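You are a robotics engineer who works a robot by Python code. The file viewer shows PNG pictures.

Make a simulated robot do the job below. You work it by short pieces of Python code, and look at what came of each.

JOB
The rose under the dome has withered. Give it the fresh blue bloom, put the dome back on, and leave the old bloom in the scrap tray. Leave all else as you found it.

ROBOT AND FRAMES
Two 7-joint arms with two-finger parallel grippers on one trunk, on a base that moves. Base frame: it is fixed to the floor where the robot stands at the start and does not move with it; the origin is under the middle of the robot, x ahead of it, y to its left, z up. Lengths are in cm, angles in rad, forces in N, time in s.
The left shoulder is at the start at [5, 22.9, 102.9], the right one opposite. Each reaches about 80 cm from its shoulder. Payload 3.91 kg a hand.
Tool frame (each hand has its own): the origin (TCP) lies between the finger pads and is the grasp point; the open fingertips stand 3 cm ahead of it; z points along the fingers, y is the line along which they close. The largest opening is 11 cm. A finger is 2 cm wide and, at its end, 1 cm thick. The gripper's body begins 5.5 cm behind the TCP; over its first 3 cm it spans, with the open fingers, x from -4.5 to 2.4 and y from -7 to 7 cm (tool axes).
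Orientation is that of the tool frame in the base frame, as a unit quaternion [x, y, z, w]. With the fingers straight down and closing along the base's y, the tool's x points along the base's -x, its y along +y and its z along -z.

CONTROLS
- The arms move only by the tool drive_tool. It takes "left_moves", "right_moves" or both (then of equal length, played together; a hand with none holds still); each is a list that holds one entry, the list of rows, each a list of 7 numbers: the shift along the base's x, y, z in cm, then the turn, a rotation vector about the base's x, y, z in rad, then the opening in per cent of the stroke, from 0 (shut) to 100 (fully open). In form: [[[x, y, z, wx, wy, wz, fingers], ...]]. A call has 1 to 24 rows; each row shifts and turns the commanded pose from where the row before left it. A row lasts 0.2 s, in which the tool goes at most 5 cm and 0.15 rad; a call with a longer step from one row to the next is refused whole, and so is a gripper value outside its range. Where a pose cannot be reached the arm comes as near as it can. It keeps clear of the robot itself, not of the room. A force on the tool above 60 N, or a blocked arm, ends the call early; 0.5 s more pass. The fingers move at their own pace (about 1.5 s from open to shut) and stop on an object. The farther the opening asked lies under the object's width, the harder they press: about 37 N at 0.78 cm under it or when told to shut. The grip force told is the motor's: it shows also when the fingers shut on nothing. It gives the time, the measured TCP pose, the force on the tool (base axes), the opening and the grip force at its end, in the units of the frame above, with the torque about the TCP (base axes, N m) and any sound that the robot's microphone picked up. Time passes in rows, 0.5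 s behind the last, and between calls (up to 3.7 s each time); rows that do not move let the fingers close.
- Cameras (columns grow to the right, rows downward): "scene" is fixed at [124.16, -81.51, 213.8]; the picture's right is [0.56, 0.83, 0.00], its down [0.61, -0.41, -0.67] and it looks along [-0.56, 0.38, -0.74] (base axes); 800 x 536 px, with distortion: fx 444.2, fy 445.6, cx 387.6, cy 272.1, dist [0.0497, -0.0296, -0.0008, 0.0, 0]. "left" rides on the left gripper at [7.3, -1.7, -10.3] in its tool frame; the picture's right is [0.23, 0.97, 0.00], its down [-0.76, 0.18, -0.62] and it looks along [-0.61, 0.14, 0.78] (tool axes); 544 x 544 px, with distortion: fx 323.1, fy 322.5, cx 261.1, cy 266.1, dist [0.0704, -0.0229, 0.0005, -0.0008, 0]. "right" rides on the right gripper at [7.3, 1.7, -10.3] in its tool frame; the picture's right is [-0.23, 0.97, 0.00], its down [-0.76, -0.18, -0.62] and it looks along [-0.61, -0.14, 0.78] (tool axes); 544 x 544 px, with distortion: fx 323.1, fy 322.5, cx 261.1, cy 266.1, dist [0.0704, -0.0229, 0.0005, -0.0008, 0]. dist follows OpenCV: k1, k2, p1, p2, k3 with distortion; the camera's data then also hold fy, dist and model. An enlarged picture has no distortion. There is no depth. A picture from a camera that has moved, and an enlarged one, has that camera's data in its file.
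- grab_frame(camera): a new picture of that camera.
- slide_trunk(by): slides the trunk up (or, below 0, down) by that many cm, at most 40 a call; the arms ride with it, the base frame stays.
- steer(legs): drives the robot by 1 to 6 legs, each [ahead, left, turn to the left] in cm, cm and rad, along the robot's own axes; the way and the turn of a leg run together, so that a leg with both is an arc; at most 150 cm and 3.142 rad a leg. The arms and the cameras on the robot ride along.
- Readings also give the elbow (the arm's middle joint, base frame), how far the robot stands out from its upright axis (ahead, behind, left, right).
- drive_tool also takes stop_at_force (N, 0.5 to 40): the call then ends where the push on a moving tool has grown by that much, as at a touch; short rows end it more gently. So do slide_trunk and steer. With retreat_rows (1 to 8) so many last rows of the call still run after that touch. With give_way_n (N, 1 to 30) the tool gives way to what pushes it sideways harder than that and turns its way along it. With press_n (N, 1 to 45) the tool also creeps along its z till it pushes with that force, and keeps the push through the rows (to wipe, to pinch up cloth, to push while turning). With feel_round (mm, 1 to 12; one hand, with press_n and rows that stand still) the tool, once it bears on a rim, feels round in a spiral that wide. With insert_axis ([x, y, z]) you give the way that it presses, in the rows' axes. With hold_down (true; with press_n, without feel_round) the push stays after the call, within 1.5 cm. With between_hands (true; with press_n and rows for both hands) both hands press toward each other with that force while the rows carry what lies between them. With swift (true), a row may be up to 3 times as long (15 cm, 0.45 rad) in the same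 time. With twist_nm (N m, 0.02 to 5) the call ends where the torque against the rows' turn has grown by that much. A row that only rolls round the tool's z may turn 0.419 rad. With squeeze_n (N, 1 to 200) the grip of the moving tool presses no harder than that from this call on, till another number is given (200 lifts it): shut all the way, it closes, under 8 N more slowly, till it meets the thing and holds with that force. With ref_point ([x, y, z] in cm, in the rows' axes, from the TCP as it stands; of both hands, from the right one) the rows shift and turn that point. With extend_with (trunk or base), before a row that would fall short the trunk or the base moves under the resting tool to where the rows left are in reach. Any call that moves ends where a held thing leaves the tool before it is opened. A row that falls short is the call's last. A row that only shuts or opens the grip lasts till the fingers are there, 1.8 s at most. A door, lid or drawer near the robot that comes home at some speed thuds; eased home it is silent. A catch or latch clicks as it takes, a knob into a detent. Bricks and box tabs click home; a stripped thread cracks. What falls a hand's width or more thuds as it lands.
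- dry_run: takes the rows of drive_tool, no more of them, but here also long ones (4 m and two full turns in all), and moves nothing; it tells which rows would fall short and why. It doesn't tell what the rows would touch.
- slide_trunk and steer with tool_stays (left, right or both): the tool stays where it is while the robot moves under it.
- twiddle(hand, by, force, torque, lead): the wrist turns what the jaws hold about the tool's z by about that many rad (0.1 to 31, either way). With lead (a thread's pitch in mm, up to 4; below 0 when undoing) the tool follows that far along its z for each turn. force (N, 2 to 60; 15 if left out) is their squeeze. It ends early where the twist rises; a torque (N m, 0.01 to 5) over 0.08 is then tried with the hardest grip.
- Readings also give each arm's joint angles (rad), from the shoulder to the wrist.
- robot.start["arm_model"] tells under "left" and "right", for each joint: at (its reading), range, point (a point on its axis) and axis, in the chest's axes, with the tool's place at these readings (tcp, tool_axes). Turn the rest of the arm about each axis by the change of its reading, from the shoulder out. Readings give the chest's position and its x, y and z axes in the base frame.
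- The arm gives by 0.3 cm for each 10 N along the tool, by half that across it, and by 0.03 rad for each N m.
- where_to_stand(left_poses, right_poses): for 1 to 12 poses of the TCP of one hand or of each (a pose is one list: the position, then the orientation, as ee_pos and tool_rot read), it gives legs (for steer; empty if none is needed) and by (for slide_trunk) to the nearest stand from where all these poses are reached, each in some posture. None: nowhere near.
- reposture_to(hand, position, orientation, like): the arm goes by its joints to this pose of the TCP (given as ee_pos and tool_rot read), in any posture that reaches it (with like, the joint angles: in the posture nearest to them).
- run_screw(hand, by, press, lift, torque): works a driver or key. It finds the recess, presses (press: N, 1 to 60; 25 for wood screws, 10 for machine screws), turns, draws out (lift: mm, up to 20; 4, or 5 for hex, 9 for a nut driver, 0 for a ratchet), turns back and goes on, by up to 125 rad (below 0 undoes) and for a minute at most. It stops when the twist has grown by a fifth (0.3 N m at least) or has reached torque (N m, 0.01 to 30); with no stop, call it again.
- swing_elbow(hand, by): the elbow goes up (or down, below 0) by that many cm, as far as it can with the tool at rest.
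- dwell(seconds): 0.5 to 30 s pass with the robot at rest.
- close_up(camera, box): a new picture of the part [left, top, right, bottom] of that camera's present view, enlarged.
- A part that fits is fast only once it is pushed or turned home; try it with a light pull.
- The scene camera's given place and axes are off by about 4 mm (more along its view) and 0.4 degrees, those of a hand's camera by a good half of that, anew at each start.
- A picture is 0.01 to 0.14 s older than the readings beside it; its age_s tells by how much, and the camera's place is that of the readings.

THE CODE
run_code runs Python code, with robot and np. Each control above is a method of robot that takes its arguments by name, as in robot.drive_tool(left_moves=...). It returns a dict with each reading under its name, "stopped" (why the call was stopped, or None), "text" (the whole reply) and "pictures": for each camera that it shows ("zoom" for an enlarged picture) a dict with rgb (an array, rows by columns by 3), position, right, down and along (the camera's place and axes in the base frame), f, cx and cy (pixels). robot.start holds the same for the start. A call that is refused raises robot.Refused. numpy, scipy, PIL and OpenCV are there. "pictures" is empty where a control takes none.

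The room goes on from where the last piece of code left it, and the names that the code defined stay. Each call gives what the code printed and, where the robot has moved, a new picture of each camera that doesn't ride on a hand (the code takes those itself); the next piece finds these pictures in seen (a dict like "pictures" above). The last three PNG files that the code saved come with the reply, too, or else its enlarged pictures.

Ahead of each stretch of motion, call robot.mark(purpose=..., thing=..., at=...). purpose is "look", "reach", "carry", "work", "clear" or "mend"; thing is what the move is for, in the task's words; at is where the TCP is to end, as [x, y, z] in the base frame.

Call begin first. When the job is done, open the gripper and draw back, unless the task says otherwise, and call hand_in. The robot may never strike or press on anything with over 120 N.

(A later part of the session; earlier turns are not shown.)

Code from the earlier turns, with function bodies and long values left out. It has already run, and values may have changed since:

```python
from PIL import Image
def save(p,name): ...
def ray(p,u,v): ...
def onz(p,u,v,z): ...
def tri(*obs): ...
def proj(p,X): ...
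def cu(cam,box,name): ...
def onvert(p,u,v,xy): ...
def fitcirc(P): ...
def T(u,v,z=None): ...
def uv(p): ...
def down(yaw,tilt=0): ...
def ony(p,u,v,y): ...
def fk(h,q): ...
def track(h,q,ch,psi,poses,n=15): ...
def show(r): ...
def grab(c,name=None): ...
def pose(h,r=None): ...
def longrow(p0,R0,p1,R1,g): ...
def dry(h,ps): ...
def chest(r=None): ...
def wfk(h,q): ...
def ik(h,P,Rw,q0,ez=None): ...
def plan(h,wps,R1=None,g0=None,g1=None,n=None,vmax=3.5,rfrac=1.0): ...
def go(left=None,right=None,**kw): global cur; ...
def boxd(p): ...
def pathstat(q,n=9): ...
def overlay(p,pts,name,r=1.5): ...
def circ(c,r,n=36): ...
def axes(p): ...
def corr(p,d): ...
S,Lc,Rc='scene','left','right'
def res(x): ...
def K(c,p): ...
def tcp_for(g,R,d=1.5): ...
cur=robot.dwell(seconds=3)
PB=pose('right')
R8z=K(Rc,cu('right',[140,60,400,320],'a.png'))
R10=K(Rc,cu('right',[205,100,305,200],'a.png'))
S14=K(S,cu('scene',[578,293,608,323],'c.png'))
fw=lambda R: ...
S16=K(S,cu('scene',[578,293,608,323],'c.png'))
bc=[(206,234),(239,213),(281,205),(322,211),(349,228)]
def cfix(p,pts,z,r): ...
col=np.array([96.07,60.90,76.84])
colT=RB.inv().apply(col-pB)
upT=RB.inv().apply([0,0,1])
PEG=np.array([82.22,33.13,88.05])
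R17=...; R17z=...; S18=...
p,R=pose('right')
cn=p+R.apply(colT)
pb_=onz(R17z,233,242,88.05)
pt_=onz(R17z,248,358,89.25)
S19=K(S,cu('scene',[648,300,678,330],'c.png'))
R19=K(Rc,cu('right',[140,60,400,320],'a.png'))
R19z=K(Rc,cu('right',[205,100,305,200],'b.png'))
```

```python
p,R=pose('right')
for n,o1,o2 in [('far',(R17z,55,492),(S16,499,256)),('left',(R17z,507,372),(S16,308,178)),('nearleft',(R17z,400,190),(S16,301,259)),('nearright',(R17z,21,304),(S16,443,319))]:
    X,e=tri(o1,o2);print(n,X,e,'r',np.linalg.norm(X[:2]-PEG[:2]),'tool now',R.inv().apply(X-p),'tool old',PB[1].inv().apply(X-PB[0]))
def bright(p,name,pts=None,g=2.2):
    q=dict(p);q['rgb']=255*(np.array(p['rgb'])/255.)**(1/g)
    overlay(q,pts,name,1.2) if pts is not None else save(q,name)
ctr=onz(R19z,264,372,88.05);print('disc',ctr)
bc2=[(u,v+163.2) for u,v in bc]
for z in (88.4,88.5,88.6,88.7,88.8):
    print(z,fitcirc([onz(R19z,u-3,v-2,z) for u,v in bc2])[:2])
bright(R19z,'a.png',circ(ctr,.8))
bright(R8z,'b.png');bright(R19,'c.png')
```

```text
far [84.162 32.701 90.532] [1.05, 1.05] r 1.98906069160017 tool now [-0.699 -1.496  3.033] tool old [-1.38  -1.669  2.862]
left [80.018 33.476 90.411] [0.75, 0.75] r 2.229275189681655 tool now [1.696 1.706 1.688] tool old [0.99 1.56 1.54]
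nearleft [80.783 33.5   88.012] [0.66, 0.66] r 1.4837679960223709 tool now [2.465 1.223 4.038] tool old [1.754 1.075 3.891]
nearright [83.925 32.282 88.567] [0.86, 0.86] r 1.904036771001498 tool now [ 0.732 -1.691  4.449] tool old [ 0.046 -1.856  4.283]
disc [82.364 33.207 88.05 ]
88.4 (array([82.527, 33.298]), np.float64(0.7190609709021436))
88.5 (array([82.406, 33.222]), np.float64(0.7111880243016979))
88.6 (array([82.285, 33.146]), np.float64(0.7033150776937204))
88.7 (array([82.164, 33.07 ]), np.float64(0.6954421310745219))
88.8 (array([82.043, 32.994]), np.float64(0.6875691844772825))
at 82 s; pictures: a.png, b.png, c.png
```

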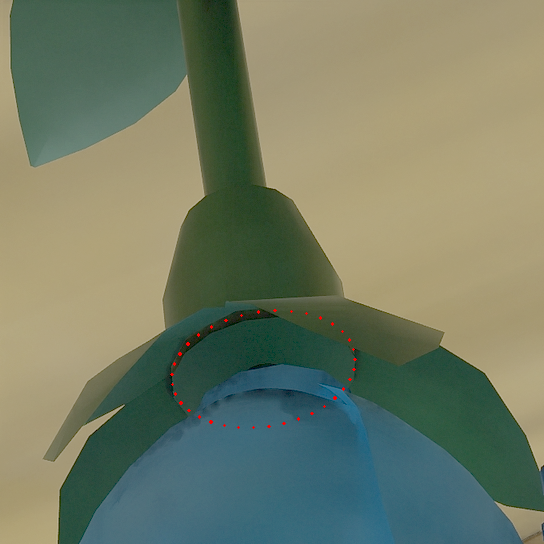

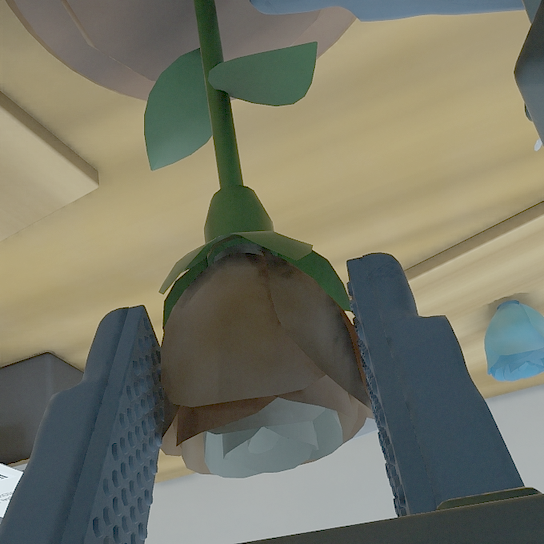

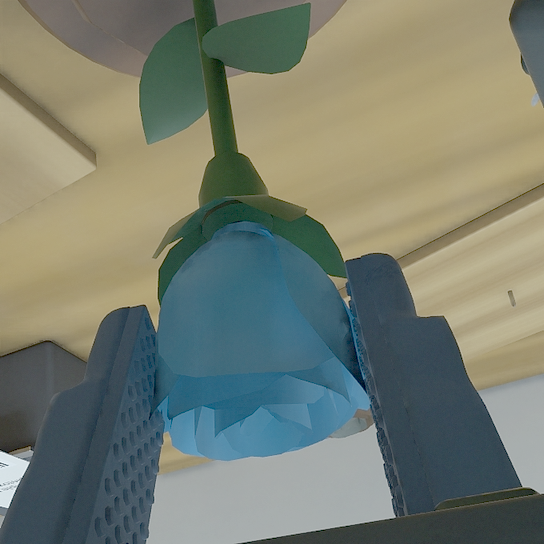

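```python
go(right=[[0,0,0,0,0,0,0]]*8,press_n=22,insert_axis=[0,0,-1])
print([l for l in cur['text'].split('\n') if 'right' in l])
R20=K(Rc,cu('right',[140,60,400,320],'a.png'));bright(R20,'a.png')
S22=K(S,cu('scene',[578,293,608,323],'c.png'))
```

```text
stopped None t 83.8
left pos [78.49 35.14 81.42] uv [  7.143 -43.291  81.42 ] F [ 0.8 -0.3 18.2] M [-0.17 -0.33  0.02] w 0.0 gf 29.1 
   elbow uv [ -3.131  -0.612 100.86 ] q [ 0.988  0.607 -1.705  1.925  0.871 -0.384  0.075] rot [ 0.208  0.866 -0.101  0.444]
right pos [81.36 32.37 92.63] uv [  6.818 -47.266  92.63 ] F [ 1.6 -1.6 21.4] M [ 0.42  0.06 -0.04] w 4.13 gf 18.1 
   elbow uv [  6.834 -67.506 126.77 ] q [ 1.965  0.234 -2.185  2.353 -2.087  1.354 -0.667] rot [-0.317  0.905  0.101  0.266]
base [53.97, 8.9, 0.939] chest [54.0, 9.27, 115.57] [-28.389 -40.732 115.57 ]
["right joints allow a turn about the tool's z of: [4.189, -2.618]", 'stops so far: 1']
['right_ee_pos: [81.36, 32.37, 92.63]', 'right_tool_rot: [-0.317, 0.905, 0.101, 0.266]', 'right_contact_force: [1.6, -1.6, 21.4]', 'right_mean force: [2.71, -2.03, 19.43]', 'right_torque: [0.42, 0.06, -0.04]', 'right_grip_width: 4.13', 'right_grip_force: 18.1', 'right_joint angles: [1.965, 0.234, -2.185, 2.353, -2.087, 1.354, -0.667]', 'right_elbow: [97.03, 19.56, 126.77]', "right joints allow a turn about the tool's z of: [4.189, -2.618]"]
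at 84 s; pictures: scene, a.png, c.png
```

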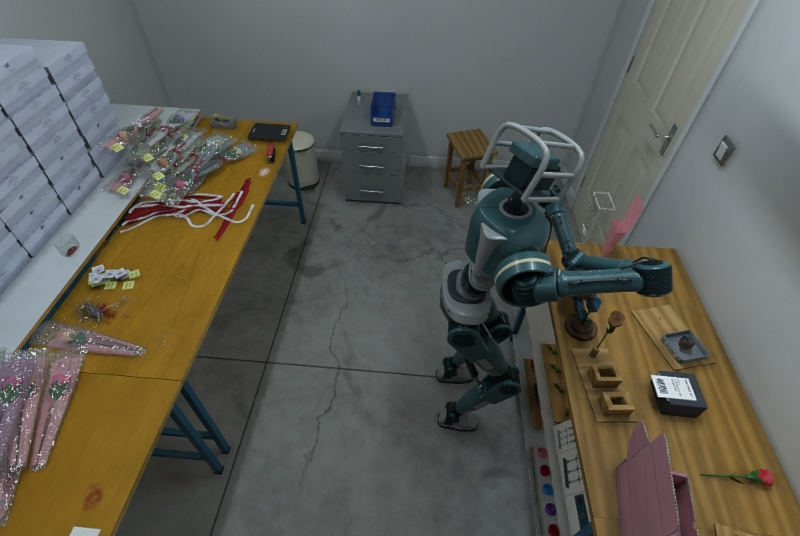

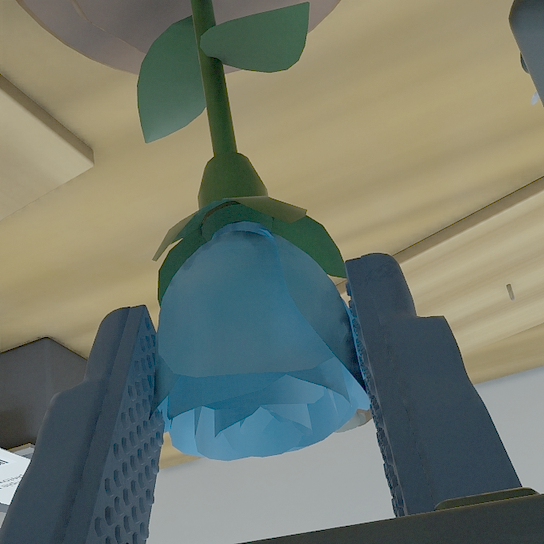

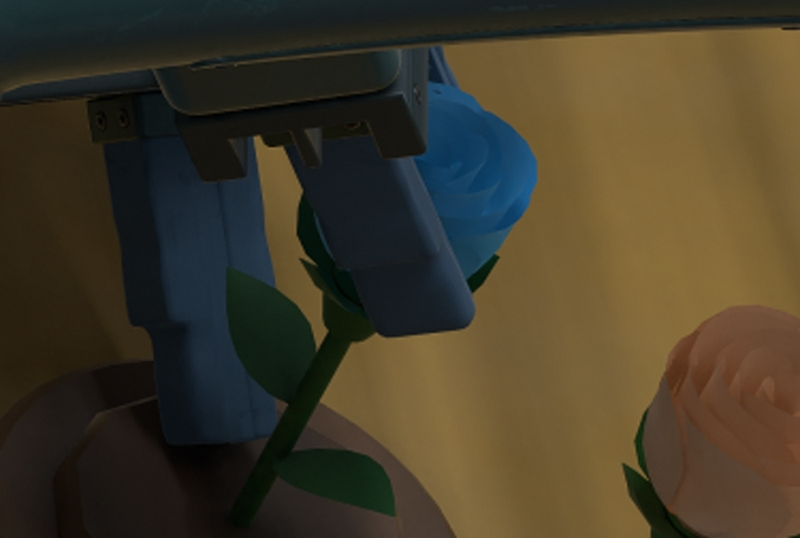

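```python
robot.mark(purpose='mend',thing='fresh blue bloom',at=[81.5,32.5,92.8])
go(right=[[0,0,.25,0,0,0,0]]*2+[[0,0,.1,0,0,0,0]]+[[0,0,0,0,0,0,0]]*2)
p,R=pose('right');f_=fw(R);l_=np.array([-f_[1],f_[0],0])
for n,o1,o2 in [('farright',(R17z,55,492),(S16,443,319)),('left',(R17z,507,372),(S16,421,172)),('nearleft',(R17z,400,190),(S16,308,178)),('nearright',(R17z,21,304),(S16,301,259))]:
    X,e=tri(o1,o2);d=X-PEG;print(n,X,e,'r',np.linalg.norm(d[:2]),'az',np.degrees(np.arctan2(d@l_,d@f_)),'tool now',R.inv().apply(X-p),'tool old',PB[1].inv().apply(X-PB[0]))
R21=K(Rc,cu('right',[140,60,400,320],'a.png'));bright(R21,'a.png')
```

```text
stopped None t 84.9
left pos [78.5  35.15 81.43] uv [  7.157 -43.292  81.43 ] F [ 0.   0.2 18.9] M [-0.14 -0.29 -0.01] w 0.0 gf 29.1 
   elbow uv [ -3.131  -0.612 100.86 ] q [ 0.99   0.609 -1.707  1.927  0.873 -0.384  0.075] rot [ 0.207  0.866 -0.101  0.444]
right pos [81.39 32.4  92.66] uv [  6.86  -47.271  92.66 ] F [0.9 1.4 5.8] M [ 0.15  0.01 -0.01] w 4.18 gf 17.7 
   elbow uv [  6.951 -67.333 126.45 ] q [ 1.969  0.239 -2.18   2.349 -2.068  1.346 -0.682] rot [-0.318  0.906  0.097  0.262]
base [53.97, 8.9, 0.939] chest [54.08, 9.19, 115.71] [-28.4   -40.845 115.71 ]
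["right joints allow a turn about the tool's z of: [4.189, -2.618]", 'stops so far: 1']
farright [84.332 32.164 89.72 ] [0.15, 0.15] r 2.3226251211520825 az -64.22764584597408 tool now [-0.242 -2.055  3.616] tool old [-0.773 -2.197  3.434]
left [81.303 35.212 89.776] [0.09, 0.09] r 2.2751648301553113 az 74.10200469558825 tool now [0.127 2.219 3.361] tool old [-0.442  2.081  3.198]
nearleft [79.891 33.238 89.533] [0.02, 0.02] r 2.331675515956901 az 137.67858060732664 tool now [2.227 1.565 2.306] tool old [1.668 1.451 2.149]
nearright [81.53  30.741 90.024] [0.04, 0.04] r 2.4862984399662498 az -145.76522047816496 tool now [ 2.193 -1.404  1.714] tool old [ 1.664 -1.515  1.545]
at 85 s; pictures: scene, a.png
```

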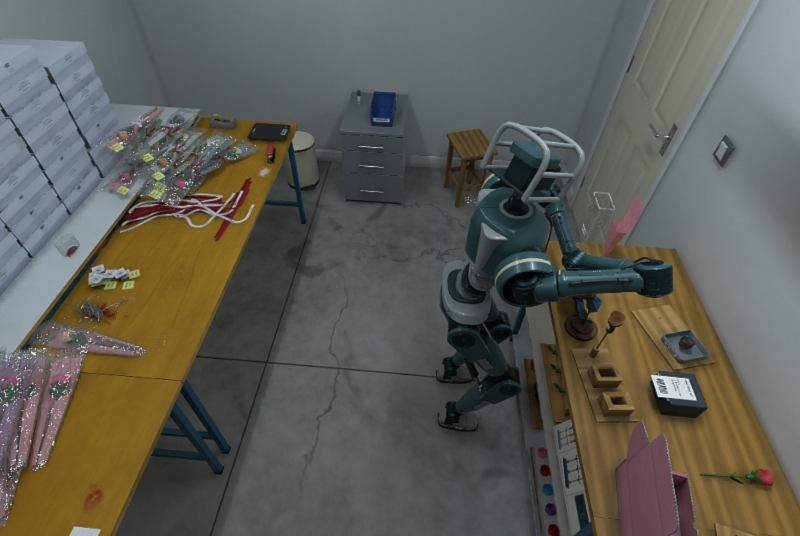

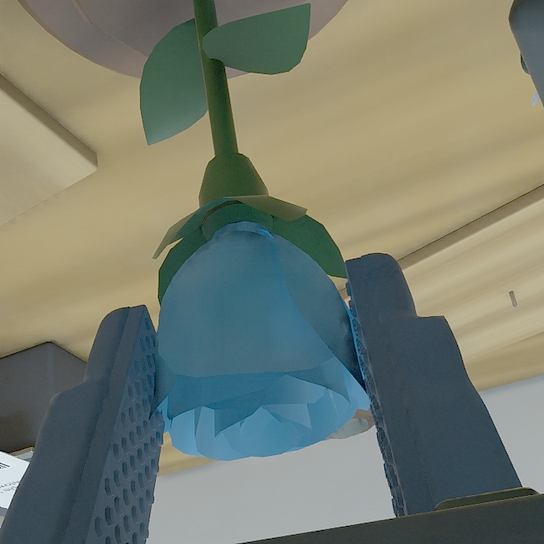

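```python
robot.mark(purpose='mend',thing='fresh blue bloom',at=[81.45,32.5,93.8])
go(right=[[0,0,.2,0,0,0,0],[0,0,0,0,0,0,48],[0,0,.3,0,0,0,48],[0,0,.5,0,0,0,48],[0,0,.3,0,0,0,48]])
R22=K(Rc,cu('right',[140,60,400,320],'a.png'));bright(R22,'a.png')
R22z=K(Rc,cu('right',[205,100,305,200],'b.png'));bright(R22z,'b.png')
S23=K(S,cu('scene',[578,293,608,323],'c.png'))
```

```text
stopped None t 86.6
left pos [78.5  35.15 81.43] uv [  7.157 -43.292  81.43 ] F [ 0.9  0.  18.7] M [-0.16 -0.31  0.02] w 0.0 gf 28.8 
   elbow uv [ -3.131  -0.612 100.86 ] q [ 0.99   0.609 -1.707  1.927  0.873 -0.384  0.075] rot [ 0.207  0.866 -0.101  0.444]
right pos [81.44 32.49 93.78] uv [  6.961 -47.252  93.78 ] F [ 1.   0.3 -0.8] M [ 0.01 -0.02  0.01] w 5.25 gf 0.0 
   elbow uv [  6.48  -68.068 127.31 ] q [ 1.997  0.25  -2.154  2.353 -2.018  1.351 -0.714] rot [-0.319  0.907  0.091  0.26 ]
base [53.97, 8.9, 0.939] chest [54.09, 9.2, 115.72] [-28.386 -40.846 115.72 ]
["right joints allow a turn about the tool's z of: [4.189, -2.618]", 'stops so far: 1']
at 87 s; pictures: scene, a.png, b.png, c.png
```

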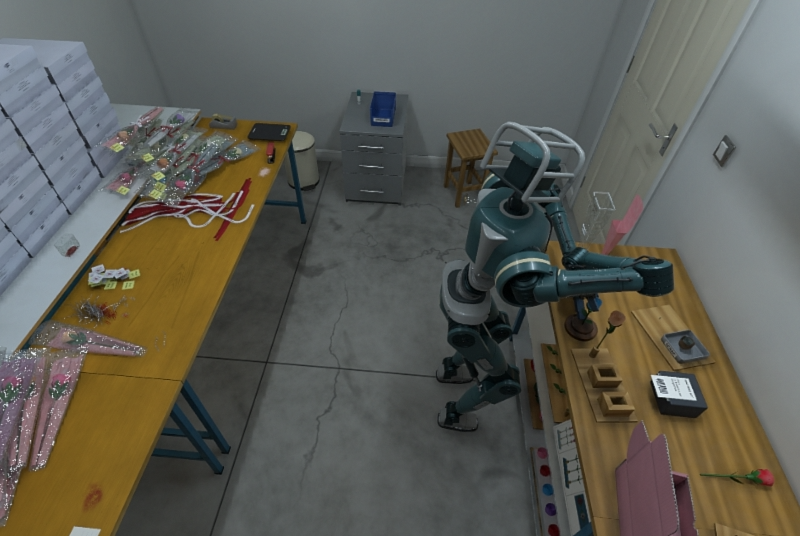

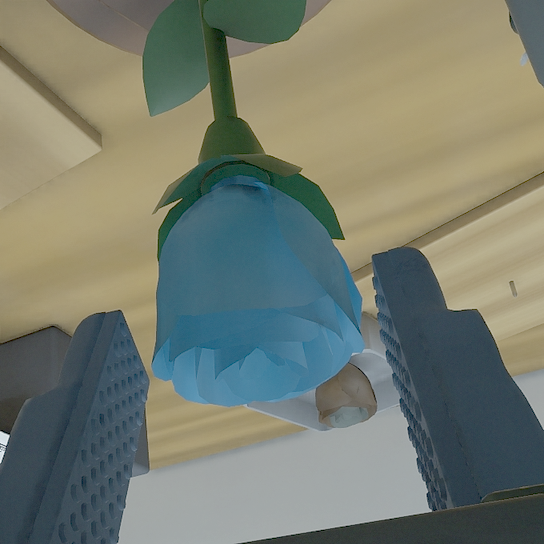

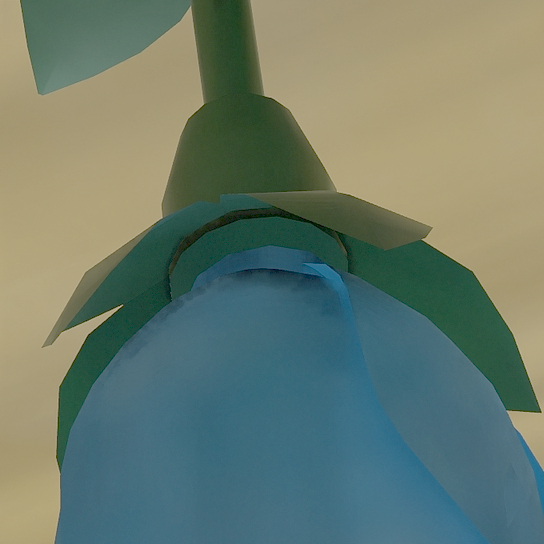

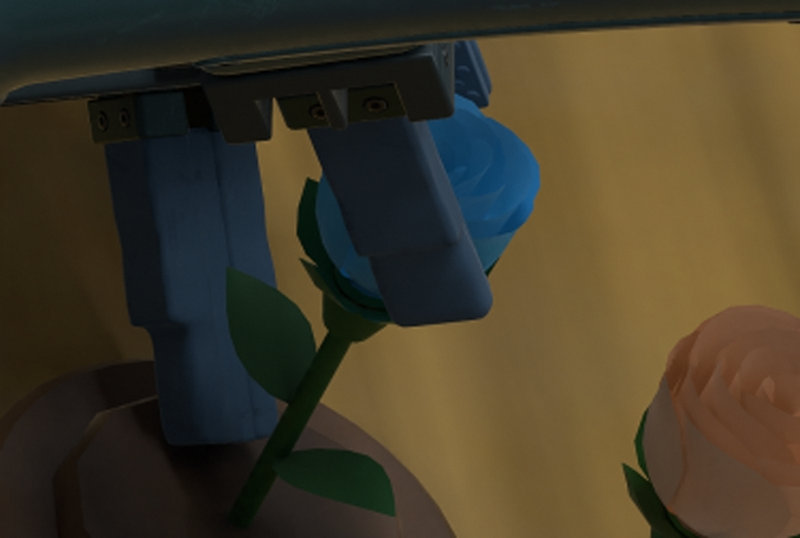

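```python
robot.mark(purpose='work',thing='fresh blue bloom',at=[81.45,32.5,93.45])
go(right=[[0,0,0,0,0,0,0]],squeeze_n=18)
R23z=K(Rc,cu('right',[140,60,400,320],'a.png'));bright(R23z,'a.png')
go(right=[[0,0,-.1,0,0,0,0]]*11,stop_at_force=18)
R24=K(Rc,cu('right',[140,60,400,320],'b.png'));bright(R24,'b.png')
R24z=K(Rc,cu('right',[205,100,305,200],'c.png'));bright(R24z,'c.png')
```

```text
stopped None t 87.3
left pos [78.5  35.15 81.43] uv [  7.157 -43.292  81.43 ] F [-0.3 -0.4 18. ] M [-0.16 -0.29 -0.01] w 0.0 gf 28.9 
   elbow uv [ -3.131  -0.612 100.86 ] q [ 0.99   0.609 -1.707  1.927  0.873 -0.384  0.075] rot [ 0.207  0.866 -0.101  0.444]
right pos [81.41 32.48 93.82] uv [  6.935 -47.235  93.82 ] F [-0.2  0.2  0.5] M [-0.04 -0.01  0.02] w 4.12 gf 12.6 
   elbow uv [  6.147 -67.914 127.15 ] q [ 1.995  0.248 -2.154  2.351 -2.021  1.351 -0.712] rot [-0.319  0.906  0.092  0.262]
base [53.97, 8.9, 0.939] chest [54.09, 9.2, 115.72] [-28.386 -40.846 115.72 ]
["right joints allow a turn about the tool's z of: [4.189, -2.618]", 'stops so far: 1']
stopped stopped in row 10 (right hand): the force on the tool changed by as much as was asked; the commanded pose now lies on the row's line, as far along as the tool got t 89.8
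left pos [78.52 35.15 81.42] uv [  7.169 -43.308  81.42 ] F [ 0.4 -0.2 17.9] M [-0.16 -0.29 -0.01] w 0.0 gf 28.8 
   elbow uv [ -3.212  -0.433 100.81 ] q [ 0.99   0.609 -1.705  1.927  0.873 -0.384  0.075] rot [ 0.207  0.866 -0.101  0.444]
right pos [81.35 32.42 93.77] uv [  6.85  -47.227  93.77 ] F [-0.7  0.   0.9] M [ 0.09 -0.08  0.03] w 4.1 gf 17.9 
   elbow uv [  6.438 -67.417 126.93 ] q [ 1.99   0.237 -2.157  2.353 -2.032  1.363 -0.698] rot [-0.319  0.904  0.093  0.267]
base [53.97, 8.89, 0.939] chest [54.08, 9.19, 115.7] [-28.4   -40.845 115.7  ]
["right joints allow a turn about the tool's z of: [4.189, -2.618]", 'heard: snap', 'stops so far: 1', "stopped in row 10 (right hand): the force on the tool changed by as much as was asked; the commanded pose now lies on the row's line, as far along as the tool got"]
at 90 s; pictures: scene, a.png, b.png, c.png
```

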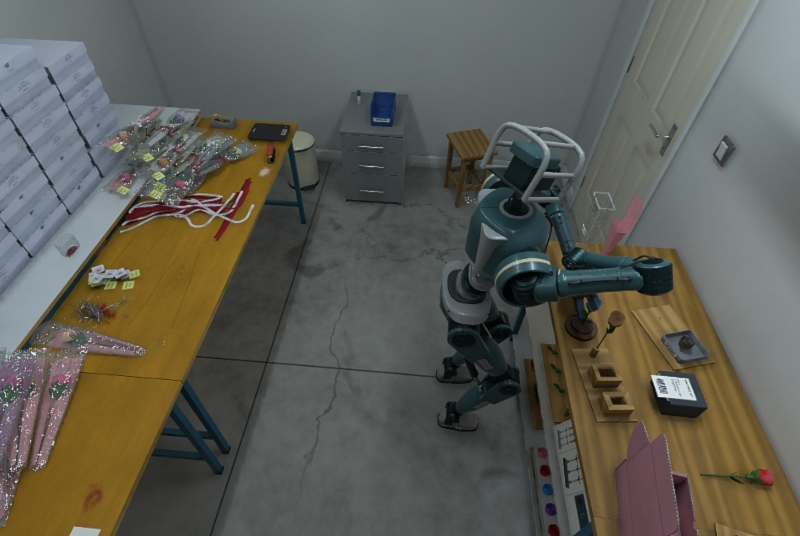

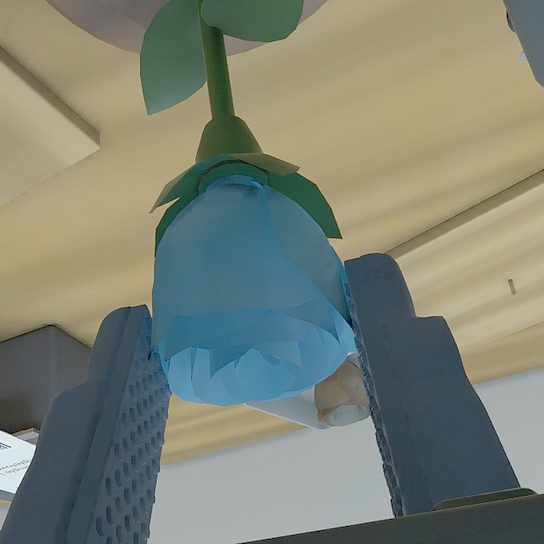

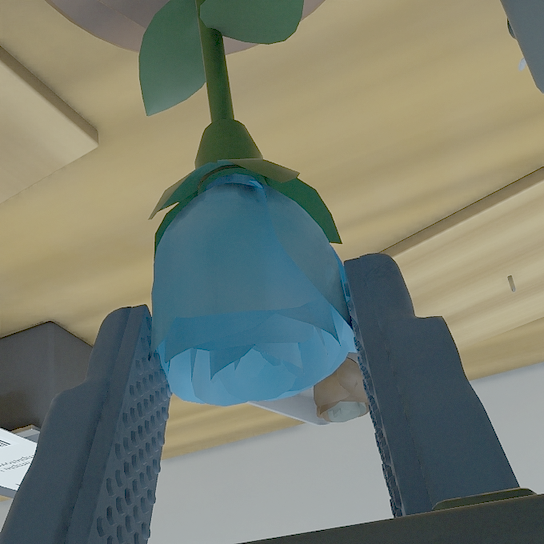

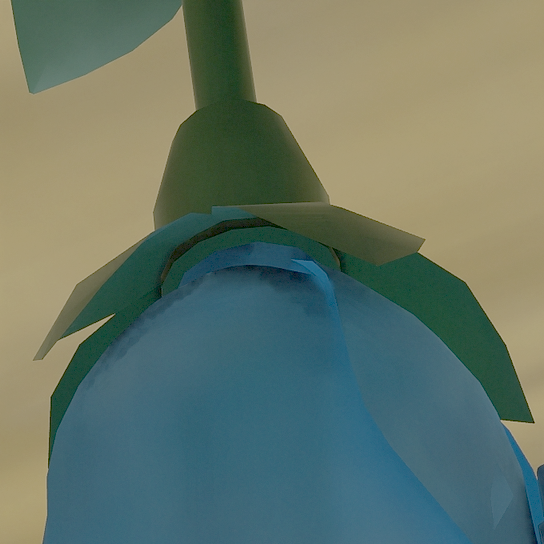

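```python
go(right=[[0,0,.06,0,0,0,0]]*8,stop_at_force=4.5)
R25z=K(Rc,cu('right',[205,100,305,200],'c.png'));bright(R25z,'c.png')
im=Image.fromarray((255*(np.array(R8z['rgb'])/255.)**(1/2.2)).astype(np.uint8)).crop((136,140,345,349)).resize((544,544),Image.BICUBIC);im.save('a.png')
```

```text
stopped None t 91.8
left pos [78.51 35.16 81.42] uv [  7.171 -43.294  81.42 ] F [-0.7  0.2 18.6] M [-0.19 -0.3  -0.02] w 0.0 gf 28.6 
   elbow uv [ -3.256  -0.301 100.91 ] q [ 0.99   0.609 -1.707  1.927  0.873 -0.384  0.075] rot [ 0.207  0.866 -0.101  0.444]
right pos [81.42 32.43 94.07] uv [  6.902 -47.275  94.07 ] F [1.  1.2 0.4] M [0.06 0.02 0.02] w 4.1 gf 17.9 
   elbow uv [  6.885 -67.994 127.35 ] q [ 2.     0.251 -2.147  2.356 -2.014  1.356 -0.716] rot [-0.319  0.906  0.091  0.262]
base [53.97, 8.9, 0.939] chest [54.09, 9.21, 115.72] [-28.378 -40.84  115.72 ]
["right joints allow a turn about the tool's z of: [4.189, -2.618]", 'heard: pop', 'stops so far: 1']
at 92 s; pictures: scene, c.png, a.png
```

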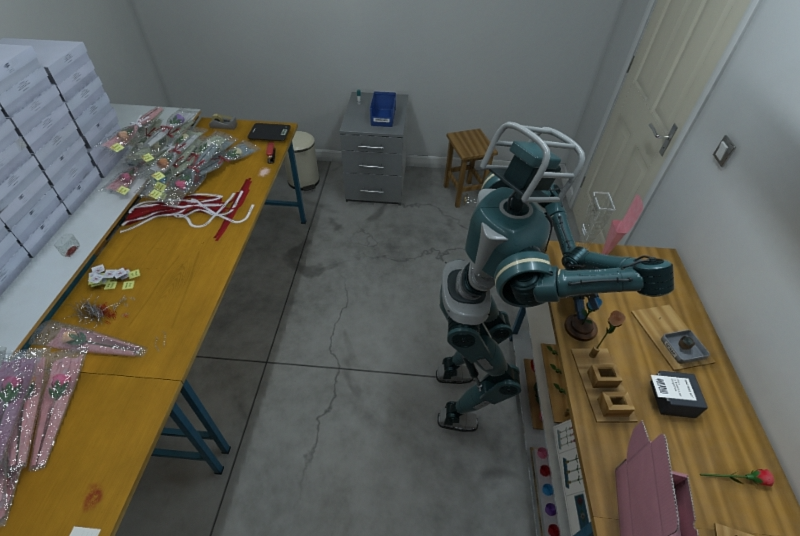

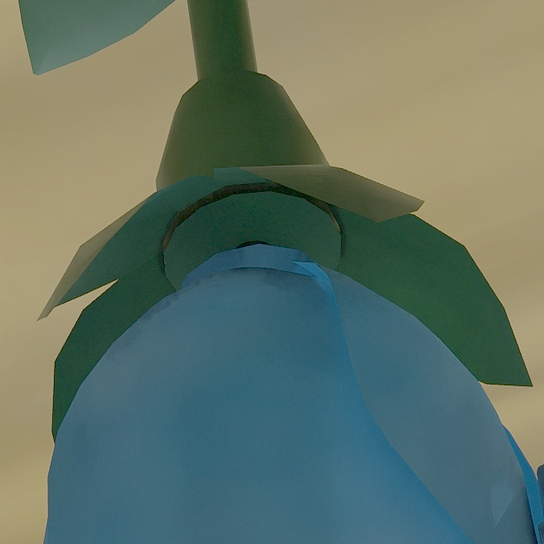

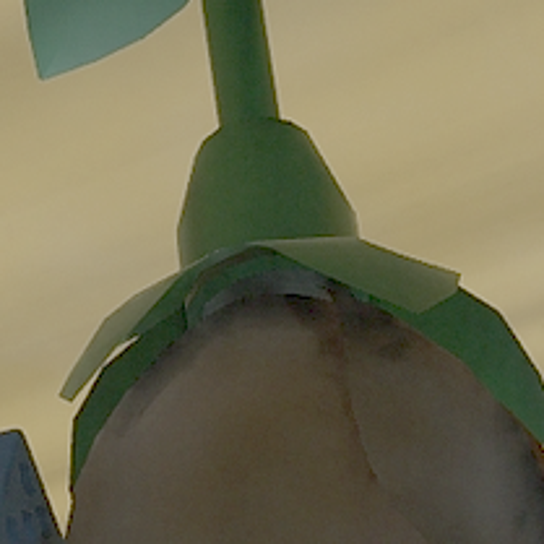

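```python
robot.mark(purpose='work',thing='fresh blue bloom',at=[81.42,32.43,93.7])
go(right=[[0,0,z,0,0,0,0] for z in (.25,.5,.4,.15)])
R26z=K(Rc,cu('right',[205,70,305,170],'a.png'));bright(R26z,'a.png')
S24=K(S,cu('scene',[578,293,608,323],'c.png'))
```

```text
stopped None t 93.0
left pos [78.51 35.16 81.42] uv [  7.171 -43.294  81.42 ] F [ 0.6 -0.1 18.4] M [-0.15 -0.32  0.03] w 0.0 gf 28.8 
   elbow uv [ -3.256  -0.301 100.91 ] q [ 0.99   0.609 -1.707  1.927  0.873 -0.384  0.075] rot [ 0.207  0.866 -0.101  0.444]
right pos [81.31 32.51 95.44] uv [  6.894 -47.139  95.44 ] F [ 0.  -0.2  0.5] M [ 0.   -0.02  0.02] w 4.1 gf 17.8 
   elbow uv [  6.011 -68.348 128.19 ] q [ 2.032  0.269 -2.117  2.365 -1.969  1.36  -0.744] rot [-0.319  0.907  0.091  0.26 ]
base [53.97, 8.9, 0.939] chest [54.09, 9.2, 115.72] [-28.386 -40.846 115.72 ]
["right joints allow a turn about the tool's z of: [4.014, -2.443]", 'stops so far: 1']
at 93 s; pictures: scene, a.png, c.png
```

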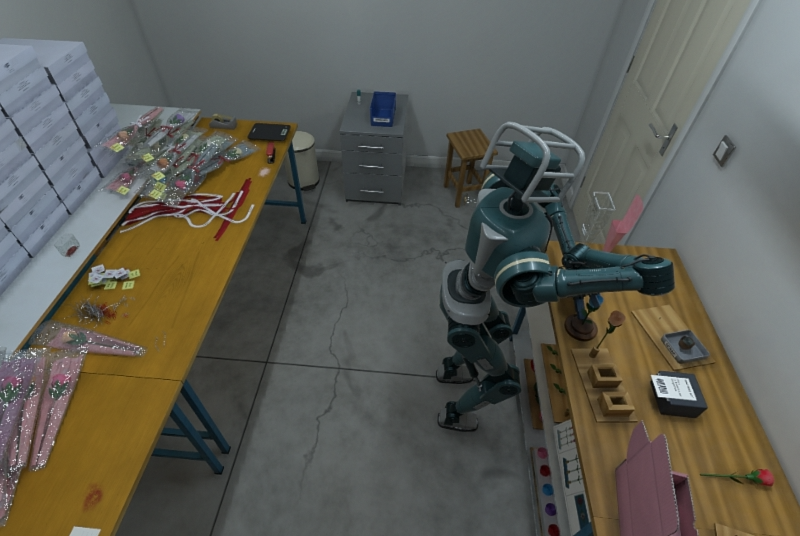

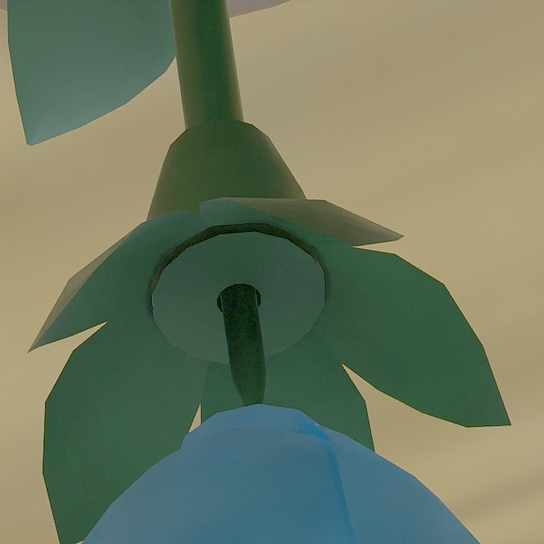

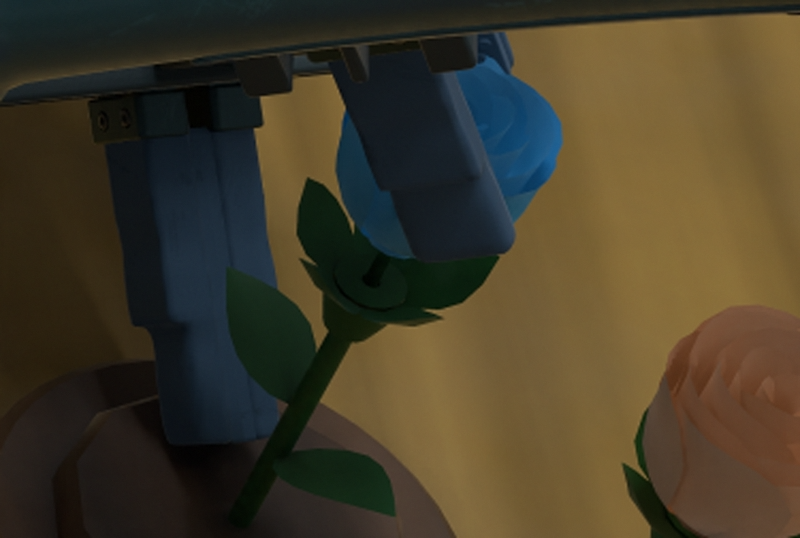

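```python
go(right=[[0,0,-z,0,0,0,0] for z in (.2,.4,.4,.3,.2,.1)],stop_at_force=6)
if cur['right_ee_pos'][2]<94.2:
    go(right=[[0,0,0,0,0,0,0]]*8,press_n=23,insert_axis=[0,0,-1])
R27z=K(Rc,cu('right',[205,100,305,200],'c.png'));bright(R27z,'c.png')
R27=K(Rc,cu('right',[140,60,400,320],'b.png'));bright(R27,'b.png')
```

```text
stopped None t 94.8
left pos [78.51 35.17 81.42] uv [  7.179 -43.287  81.42 ] F [-0.8 -0.5 18.7] M [-0.18 -0.31  0.02] w 0.0 gf 28.6 
   elbow uv [ -3.256  -0.301 100.91 ] q [ 0.99   0.609 -1.707  1.927  0.873 -0.384  0.075] rot [ 0.207  0.866 -0.101  0.444]
right pos [81.44 32.51 93.88] uv [  6.977 -47.24   93.88 ] F [ 1.3  1.  -0.7] M [0.04 0.02 0.01] w 4.1 gf 17.8 
   elbow uv [  6.362 -68.177 126.91 ] q [ 1.991  0.253 -2.15   2.354 -2.023  1.356 -0.716] rot [-0.32   0.907  0.091  0.26 ]
base [53.97, 8.9, 0.939] chest [54.08, 9.21, 115.72] [-28.384 -40.832 115.72 ]
["right joints allow a turn about the tool's z of: [4.189, -2.618]", 'stops so far: 1']
stopped None t 96.6
left pos [78.46 35.15 81.42] uv [  7.131 -43.261  81.42 ] F [ 0.  -0.7 17.6] M [-0.16 -0.32 -0.04] w 0.0 gf 28.6 
   elbow uv [ -3.256  -0.301 100.91 ] q [ 0.988  0.607 -1.707  1.925  0.873 -0.384  0.075] rot [ 0.208  0.866 -0.101  0.444]
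right pos [81.32 32.5  93.66] uv [  6.893 -47.153  93.66 ] F [-1.5  0.9 23.8] M [ 0.17 -0.18  0.03] w 4.1 gf 18.1 
   elbow uv [  6.752 -67.832 126.77 ] q [ 1.981  0.243 -2.159  2.358 -2.053  1.37  -0.693] rot [-0.319  0.903  0.097  0.27 ]
base [53.97, 8.9, 0.939] chest [53.93, 9.2, 115.68] [-28.487 -40.723 115.68 ]
["right joints allow a turn about the tool's z of: [4.189, -2.618]", 'heard: snap', 'stops so far: 1']
at 97 s; pictures: scene, c.png, b.png
```

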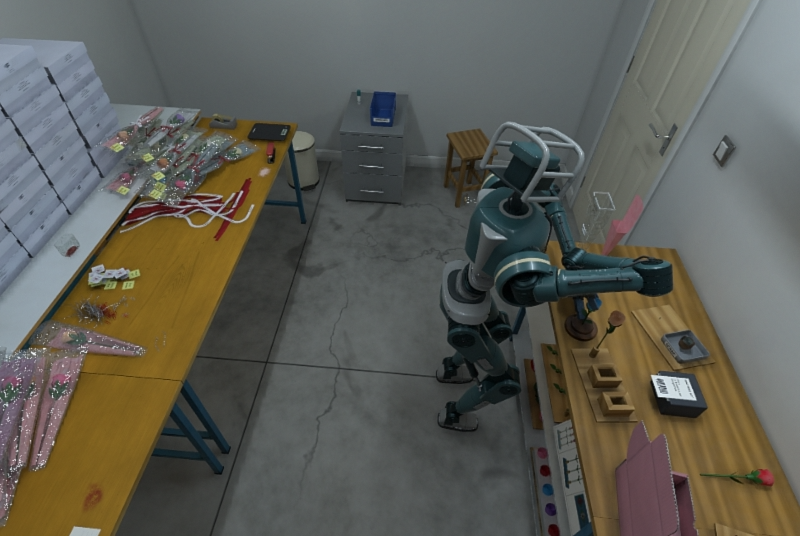

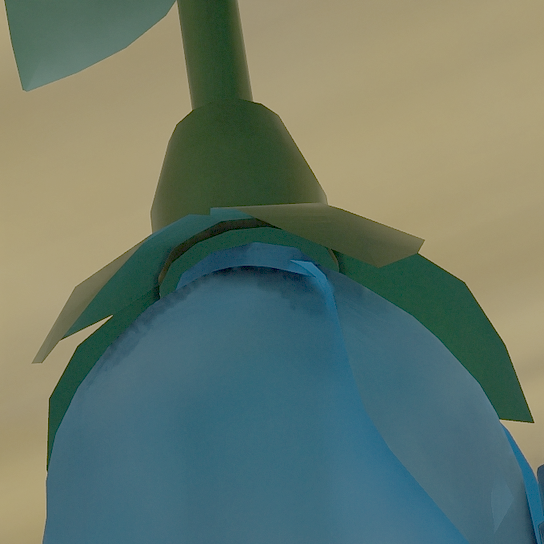

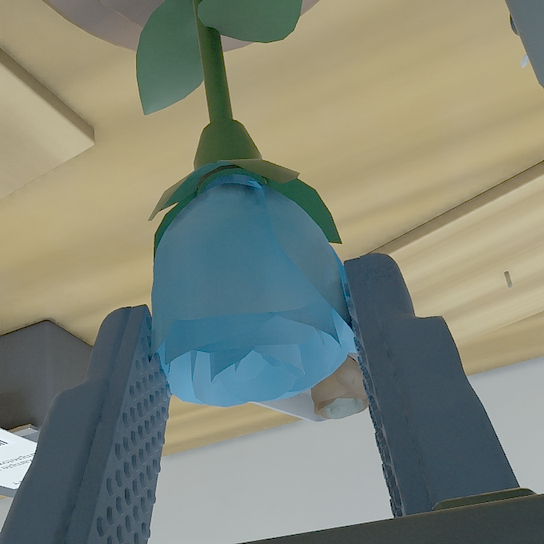

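```python
def mf(h): return np.array(cur.get(h+'_mean force',cur[h+'_contact_force']))
go(right=[[0,0,z,0,0,0,0] for z in (.25,.25,.15,.1)]+[[0,0,0,0,0,0,0]]*3);print('mean',mf('right'))
for i in range(2):
    F=mf('right')[2]
    if F<-3 or 'pop' in cur['text']: break
    dz=float(min(.35,(F+4)/28))
    go(right=[[0,0,dz/3,0,0,0,0]]*3+[[0,0,0,0,0,0,0]]*3);print('mean',mf('right'),dz)
R28z=K(Rc,cu('right',[205,100,305,200],'c.png'));bright(R28z,'c.png')
```

```text
stopped None t 98.1
left pos [78.48 35.15 81.43] uv [  7.144 -43.277  81.43 ] F [ 0.  -0.7 18.9] M [-0.18 -0.35  0.01] w 0.0 gf 29.1 
   elbow uv [ -3.256  -0.301 100.91 ] q [ 0.99   0.609 -1.707  1.927  0.873 -0.384  0.075] rot [ 0.208  0.866 -0.102  0.444]
right pos [81.34 32.51 93.67] uv [  6.913 -47.162  93.67 ] F [-2.5  3.2  1.5] M [ 0.17 -0.04  0.07] w 4.1 gf 17.9 
   elbow uv [  6.607 -68.002 126.83 ] q [ 1.984  0.251 -2.155  2.358 -2.042  1.361 -0.707] rot [-0.321  0.905  0.094  0.264]
base [53.97, 8.9, 0.939] chest [54.01, 9.31, 115.77] [-28.351 -40.715 115.77 ]
["right joints allow a turn about the tool's z of: [4.189, -2.618]", 'stops so far: 1']
mean [-3.46  2.48  1.88]
stopped None t 99.4
left pos [78.5  35.16 81.43] uv [  7.164 -43.286  81.43 ] F [-0.2  0.  17.3] M [-0.16 -0.32  0.04] w 0.0 gf 29.0 
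   elbow uv [ -3.256  -0.301 100.91 ] q [ 0.99   0.609 -1.707  1.927  0.873 -0.384  0.075] rot [ 0.208  0.866 -0.102  0.444]
right pos [81.27 32.54 93.76] uv [  6.892 -47.089  93.76 ] F [-2.   1.9 -0.4] M [0.13 0.12 0.03] w 4.1 gf 17.6 
   elbow uv [  6.497 -68.389 126.96 ] q [ 1.986  0.257 -2.154  2.358 -2.037  1.356 -0.712] rot [-0.321  0.906  0.094  0.261]
base [53.97, 8.9, 0.939] chest [54.04, 9.31, 115.78] [-28.332 -40.738 115.78 ]
["right joints allow a turn about the tool's z of: [4.189, -2.618]", 'heard: pop', 'stops so far: 1']
mean [-2.24  2.37 -0.95] 0.21
at 99 s; pictures: scene, c.png
```

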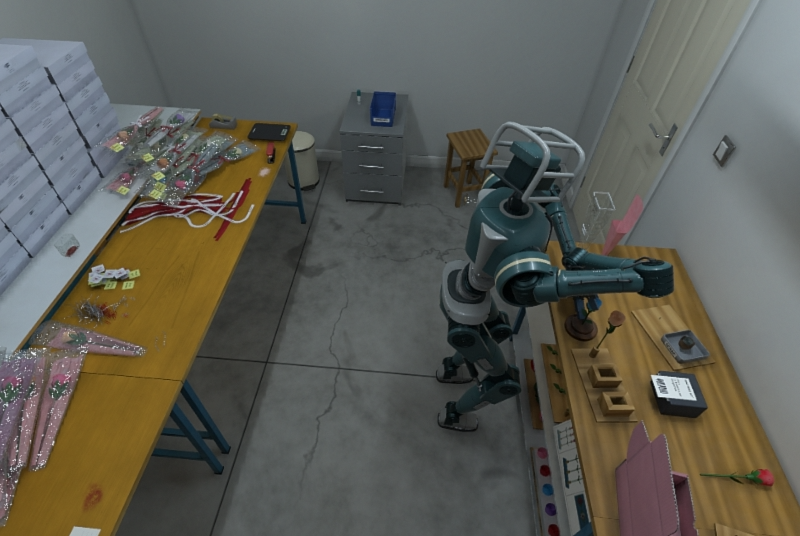

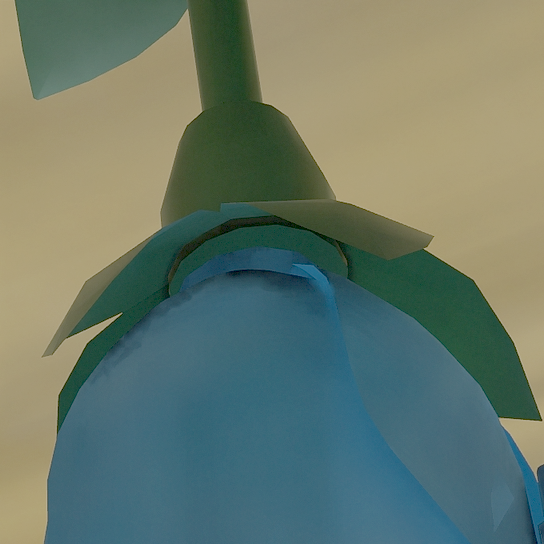

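```python
go(right=[[-.04,.04,.2,0,0,0,0]]+[[0,0,z,0,0,0,0] for z in (.5,.6,.3,0,-.3,-.5,-.4,-.2,-.1)]+[[0,0,0,0,0,0,0]]*2);print('mean',mf('right'))
if cur['right_ee_pos'][2]<94.2:
    go(right=[[0,0,0,0,0,0,0]]*7,press_n=20,insert_axis=[0,0,-1])
R29z=K(Rc,cu('right',[205,100,305,200],'c.png'));bright(R29z,'c.png')
```

```text
stopped None t 101.9
left pos [78.51 35.16 81.42] uv [  7.171 -43.294  81.42 ] F [ 0.1 -0.4 19.2] M [-0.16 -0.29 -0.01] w 0.0 gf 28.9 
   elbow uv [ -3.256  -0.301 100.91 ] q [ 0.99   0.607 -1.707  1.927  0.873 -0.384  0.075] rot [ 0.208  0.866 -0.102  0.444]
right pos [81.5  32.54 93.87] uv [  7.038 -47.267  93.87 ] F [-1.4  0.8  0.4] M [0.03 0.08 0.05] w 4.1 gf 18.3 
   elbow uv [  6.304 -68.327 127.12 ] q [ 1.986  0.258 -2.149  2.354 -2.028  1.361 -0.719] rot [-0.32   0.906  0.092  0.261]
base [53.97, 8.9, 0.939] chest [54.03, 9.3, 115.78] [-28.346 -40.737 115.78 ]
["right joints allow a turn about the tool's z of: [4.189, -2.618]", 'stops so far: 1']
mean [-1.91  0.85  0.55]
stopped None t 103.5
left pos [78.47 35.14 81.42] uv [  7.13  -43.276  81.42 ] F [-0.3  0.1 18.5] M [-0.15 -0.31 -0.01] w 0.0 gf 28.6 
   elbow uv [ -3.256  -0.301 100.91 ] q [ 0.988  0.607 -1.707  1.925  0.873 -0.384  0.075] rot [ 0.208  0.865 -0.101  0.445]
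right pos [81.43 32.46 93.54] uv [  6.932 -47.264  93.54 ] F [ 0.1 -1.6 19.4] M [ 0.08 -0.15 -0.05] w 4.1 gf 17.7 
   elbow uv [  6.931 -67.892 126.94 ] q [ 1.976  0.244 -2.154  2.353 -2.046  1.374 -0.703] rot [-0.32   0.904  0.094  0.269]
base [53.97, 8.9, 0.939] chest [53.92, 9.27, 115.63] [-28.439 -40.67  115.63 ]
["right joints allow a turn about the tool's z of: [4.189, -2.618]", 'heard: snap', 'stops so far: 1']
at 104 s; pictures: scene, c.png
```

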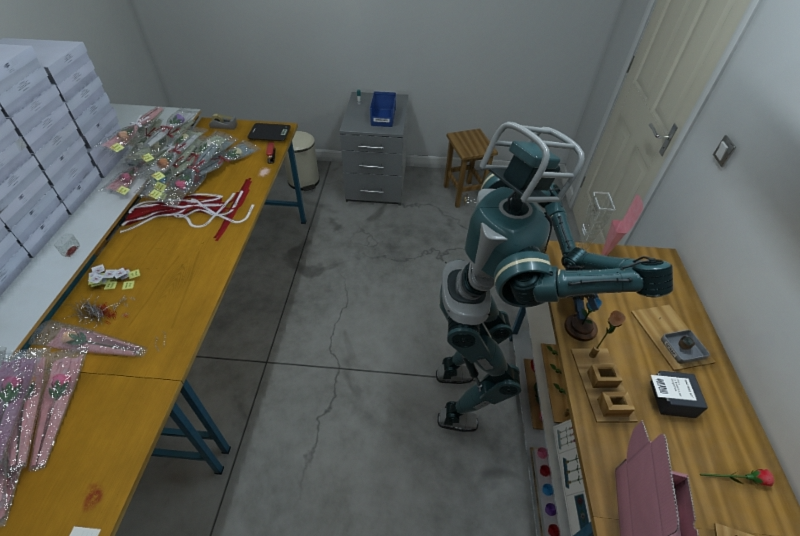

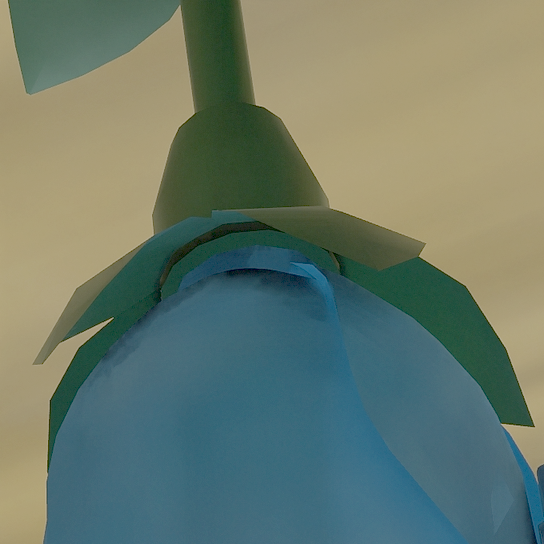

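```python
go(right=[[0,0,z,0,0,0,0] for z in (.2,.2,.12,.06)]+[[0,0,0,0,0,0,0]]*4);print('mean',mf('right'))
for i in range(3):
    F=mf('right')[2]
    if F<-1.0 or 'pop' in cur['text']: break
    dz=float(min(.2,(F+1.5)/33))
    go(right=[[0,0,dz/3,0,0,0,0]]*3+[[0,0,0,0,0,0,0]]*5);print('mean',mf('right'),dz)
R30z=K(Rc,cu('right',[205,100,305,200],'c.png'));bright(R30z,'c.png')
```

```text
stopped None t 105.2
left pos [78.47 35.14 81.43] uv [  7.13  -43.276  81.43 ] F [ 0.2  0.4 17.6] M [-0.18 -0.31  0.02] w 0.0 gf 28.9 
   elbow uv [ -3.256  -0.301 100.91 ] q [ 0.99   0.609 -1.707  1.927  0.873 -0.384  0.075] rot [ 0.208  0.866 -0.102  0.444]
right pos [81.44 32.46 93.55] uv [  6.938 -47.271  93.55 ] F [-2.6  0.1  5.8] M [ 0.15 -0.1  -0.04] w 4.1 gf 17.8 
   elbow uv [  6.419 -68.246 126.72 ] q [ 1.977  0.25  -2.15   2.354 -2.04   1.368 -0.71 ] rot [-0.32   0.905  0.092  0.265]
base [53.97, 8.9, 0.939] chest [53.94, 9.19, 115.66] [-28.488 -40.737 115.66 ]
["right joints allow a turn about the tool's z of: [4.189, -2.618]", 'stops so far: 1']
mean [-2.44 -0.53  5.36]
stopped None t 106.9
left pos [78.48 35.15 81.43] uv [  7.144 -43.277  81.43 ] F [-0.1  0.7 18.4] M [-0.16 -0.28 -0.03] w 0.0 gf 29.0 
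   elbow uv [ -3.256  -0.301 100.91 ] q [ 0.99   0.609 -1.707  1.927  0.873 -0.384  0.075] rot [ 0.208  0.866 -0.102  0.444]
right pos [81.45 32.47 93.55] uv [  6.952 -47.273  93.55 ] F [-3.9  1.2  0. ] M [ 0.07 -0.02  0.02] w 4.1 gf 17.1 
   elbow uv [  6.663 -68.15  126.88 ] q [ 1.979  0.251 -2.15   2.353 -2.037  1.367 -0.714] rot [-0.321  0.905  0.092  0.264]
base [53.97, 8.9, 0.939] chest [53.96, 9.21, 115.66] [-28.46  -40.739 115.66 ]
["right joints allow a turn about the tool's z of: [4.189, -2.618]", 'stops so far: 1']
mean [-2.81  0.38  0.69] 0.2
stopped None t 108.6
left pos [78.49 35.15 81.43] uv [  7.15  -43.285  81.43 ] F [-0.4 -0.7 19.5] M [-0.16 -0.29 -0.02] w 0.0 gf 29.1 
   elbow uv [ -3.256  -0.301 100.91 ] q [ 0.99   0.609 -1.707  1.927  0.873 -0.384  0.075] rot [ 0.208  0.866 -0.102  0.444]
right pos [81.46 32.46 93.55] uv [  6.951 -47.287  93.55 ] F [-2.4  0.9 -1.5] M [ 0.09 -0.01  0.03] w 4.1 gf 18.1 
   elbow uv [  6.213 -68.105 126.88 ] q [ 1.979  0.253 -2.15   2.353 -2.033  1.365 -0.716] rot [-0.321  0.905  0.092  0.262]
base [53.97, 8.9, 0.939] chest [53.97, 9.22, 115.66] [-28.446 -40.741 115.66 ]
["right joints allow a turn about the tool's z of: [4.189, -2.618]", 'stops so far: 1']
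mean [-2.91  0.49 -1.78] 0.06636363636363636
at 109 s; pictures: scene, c.png
```

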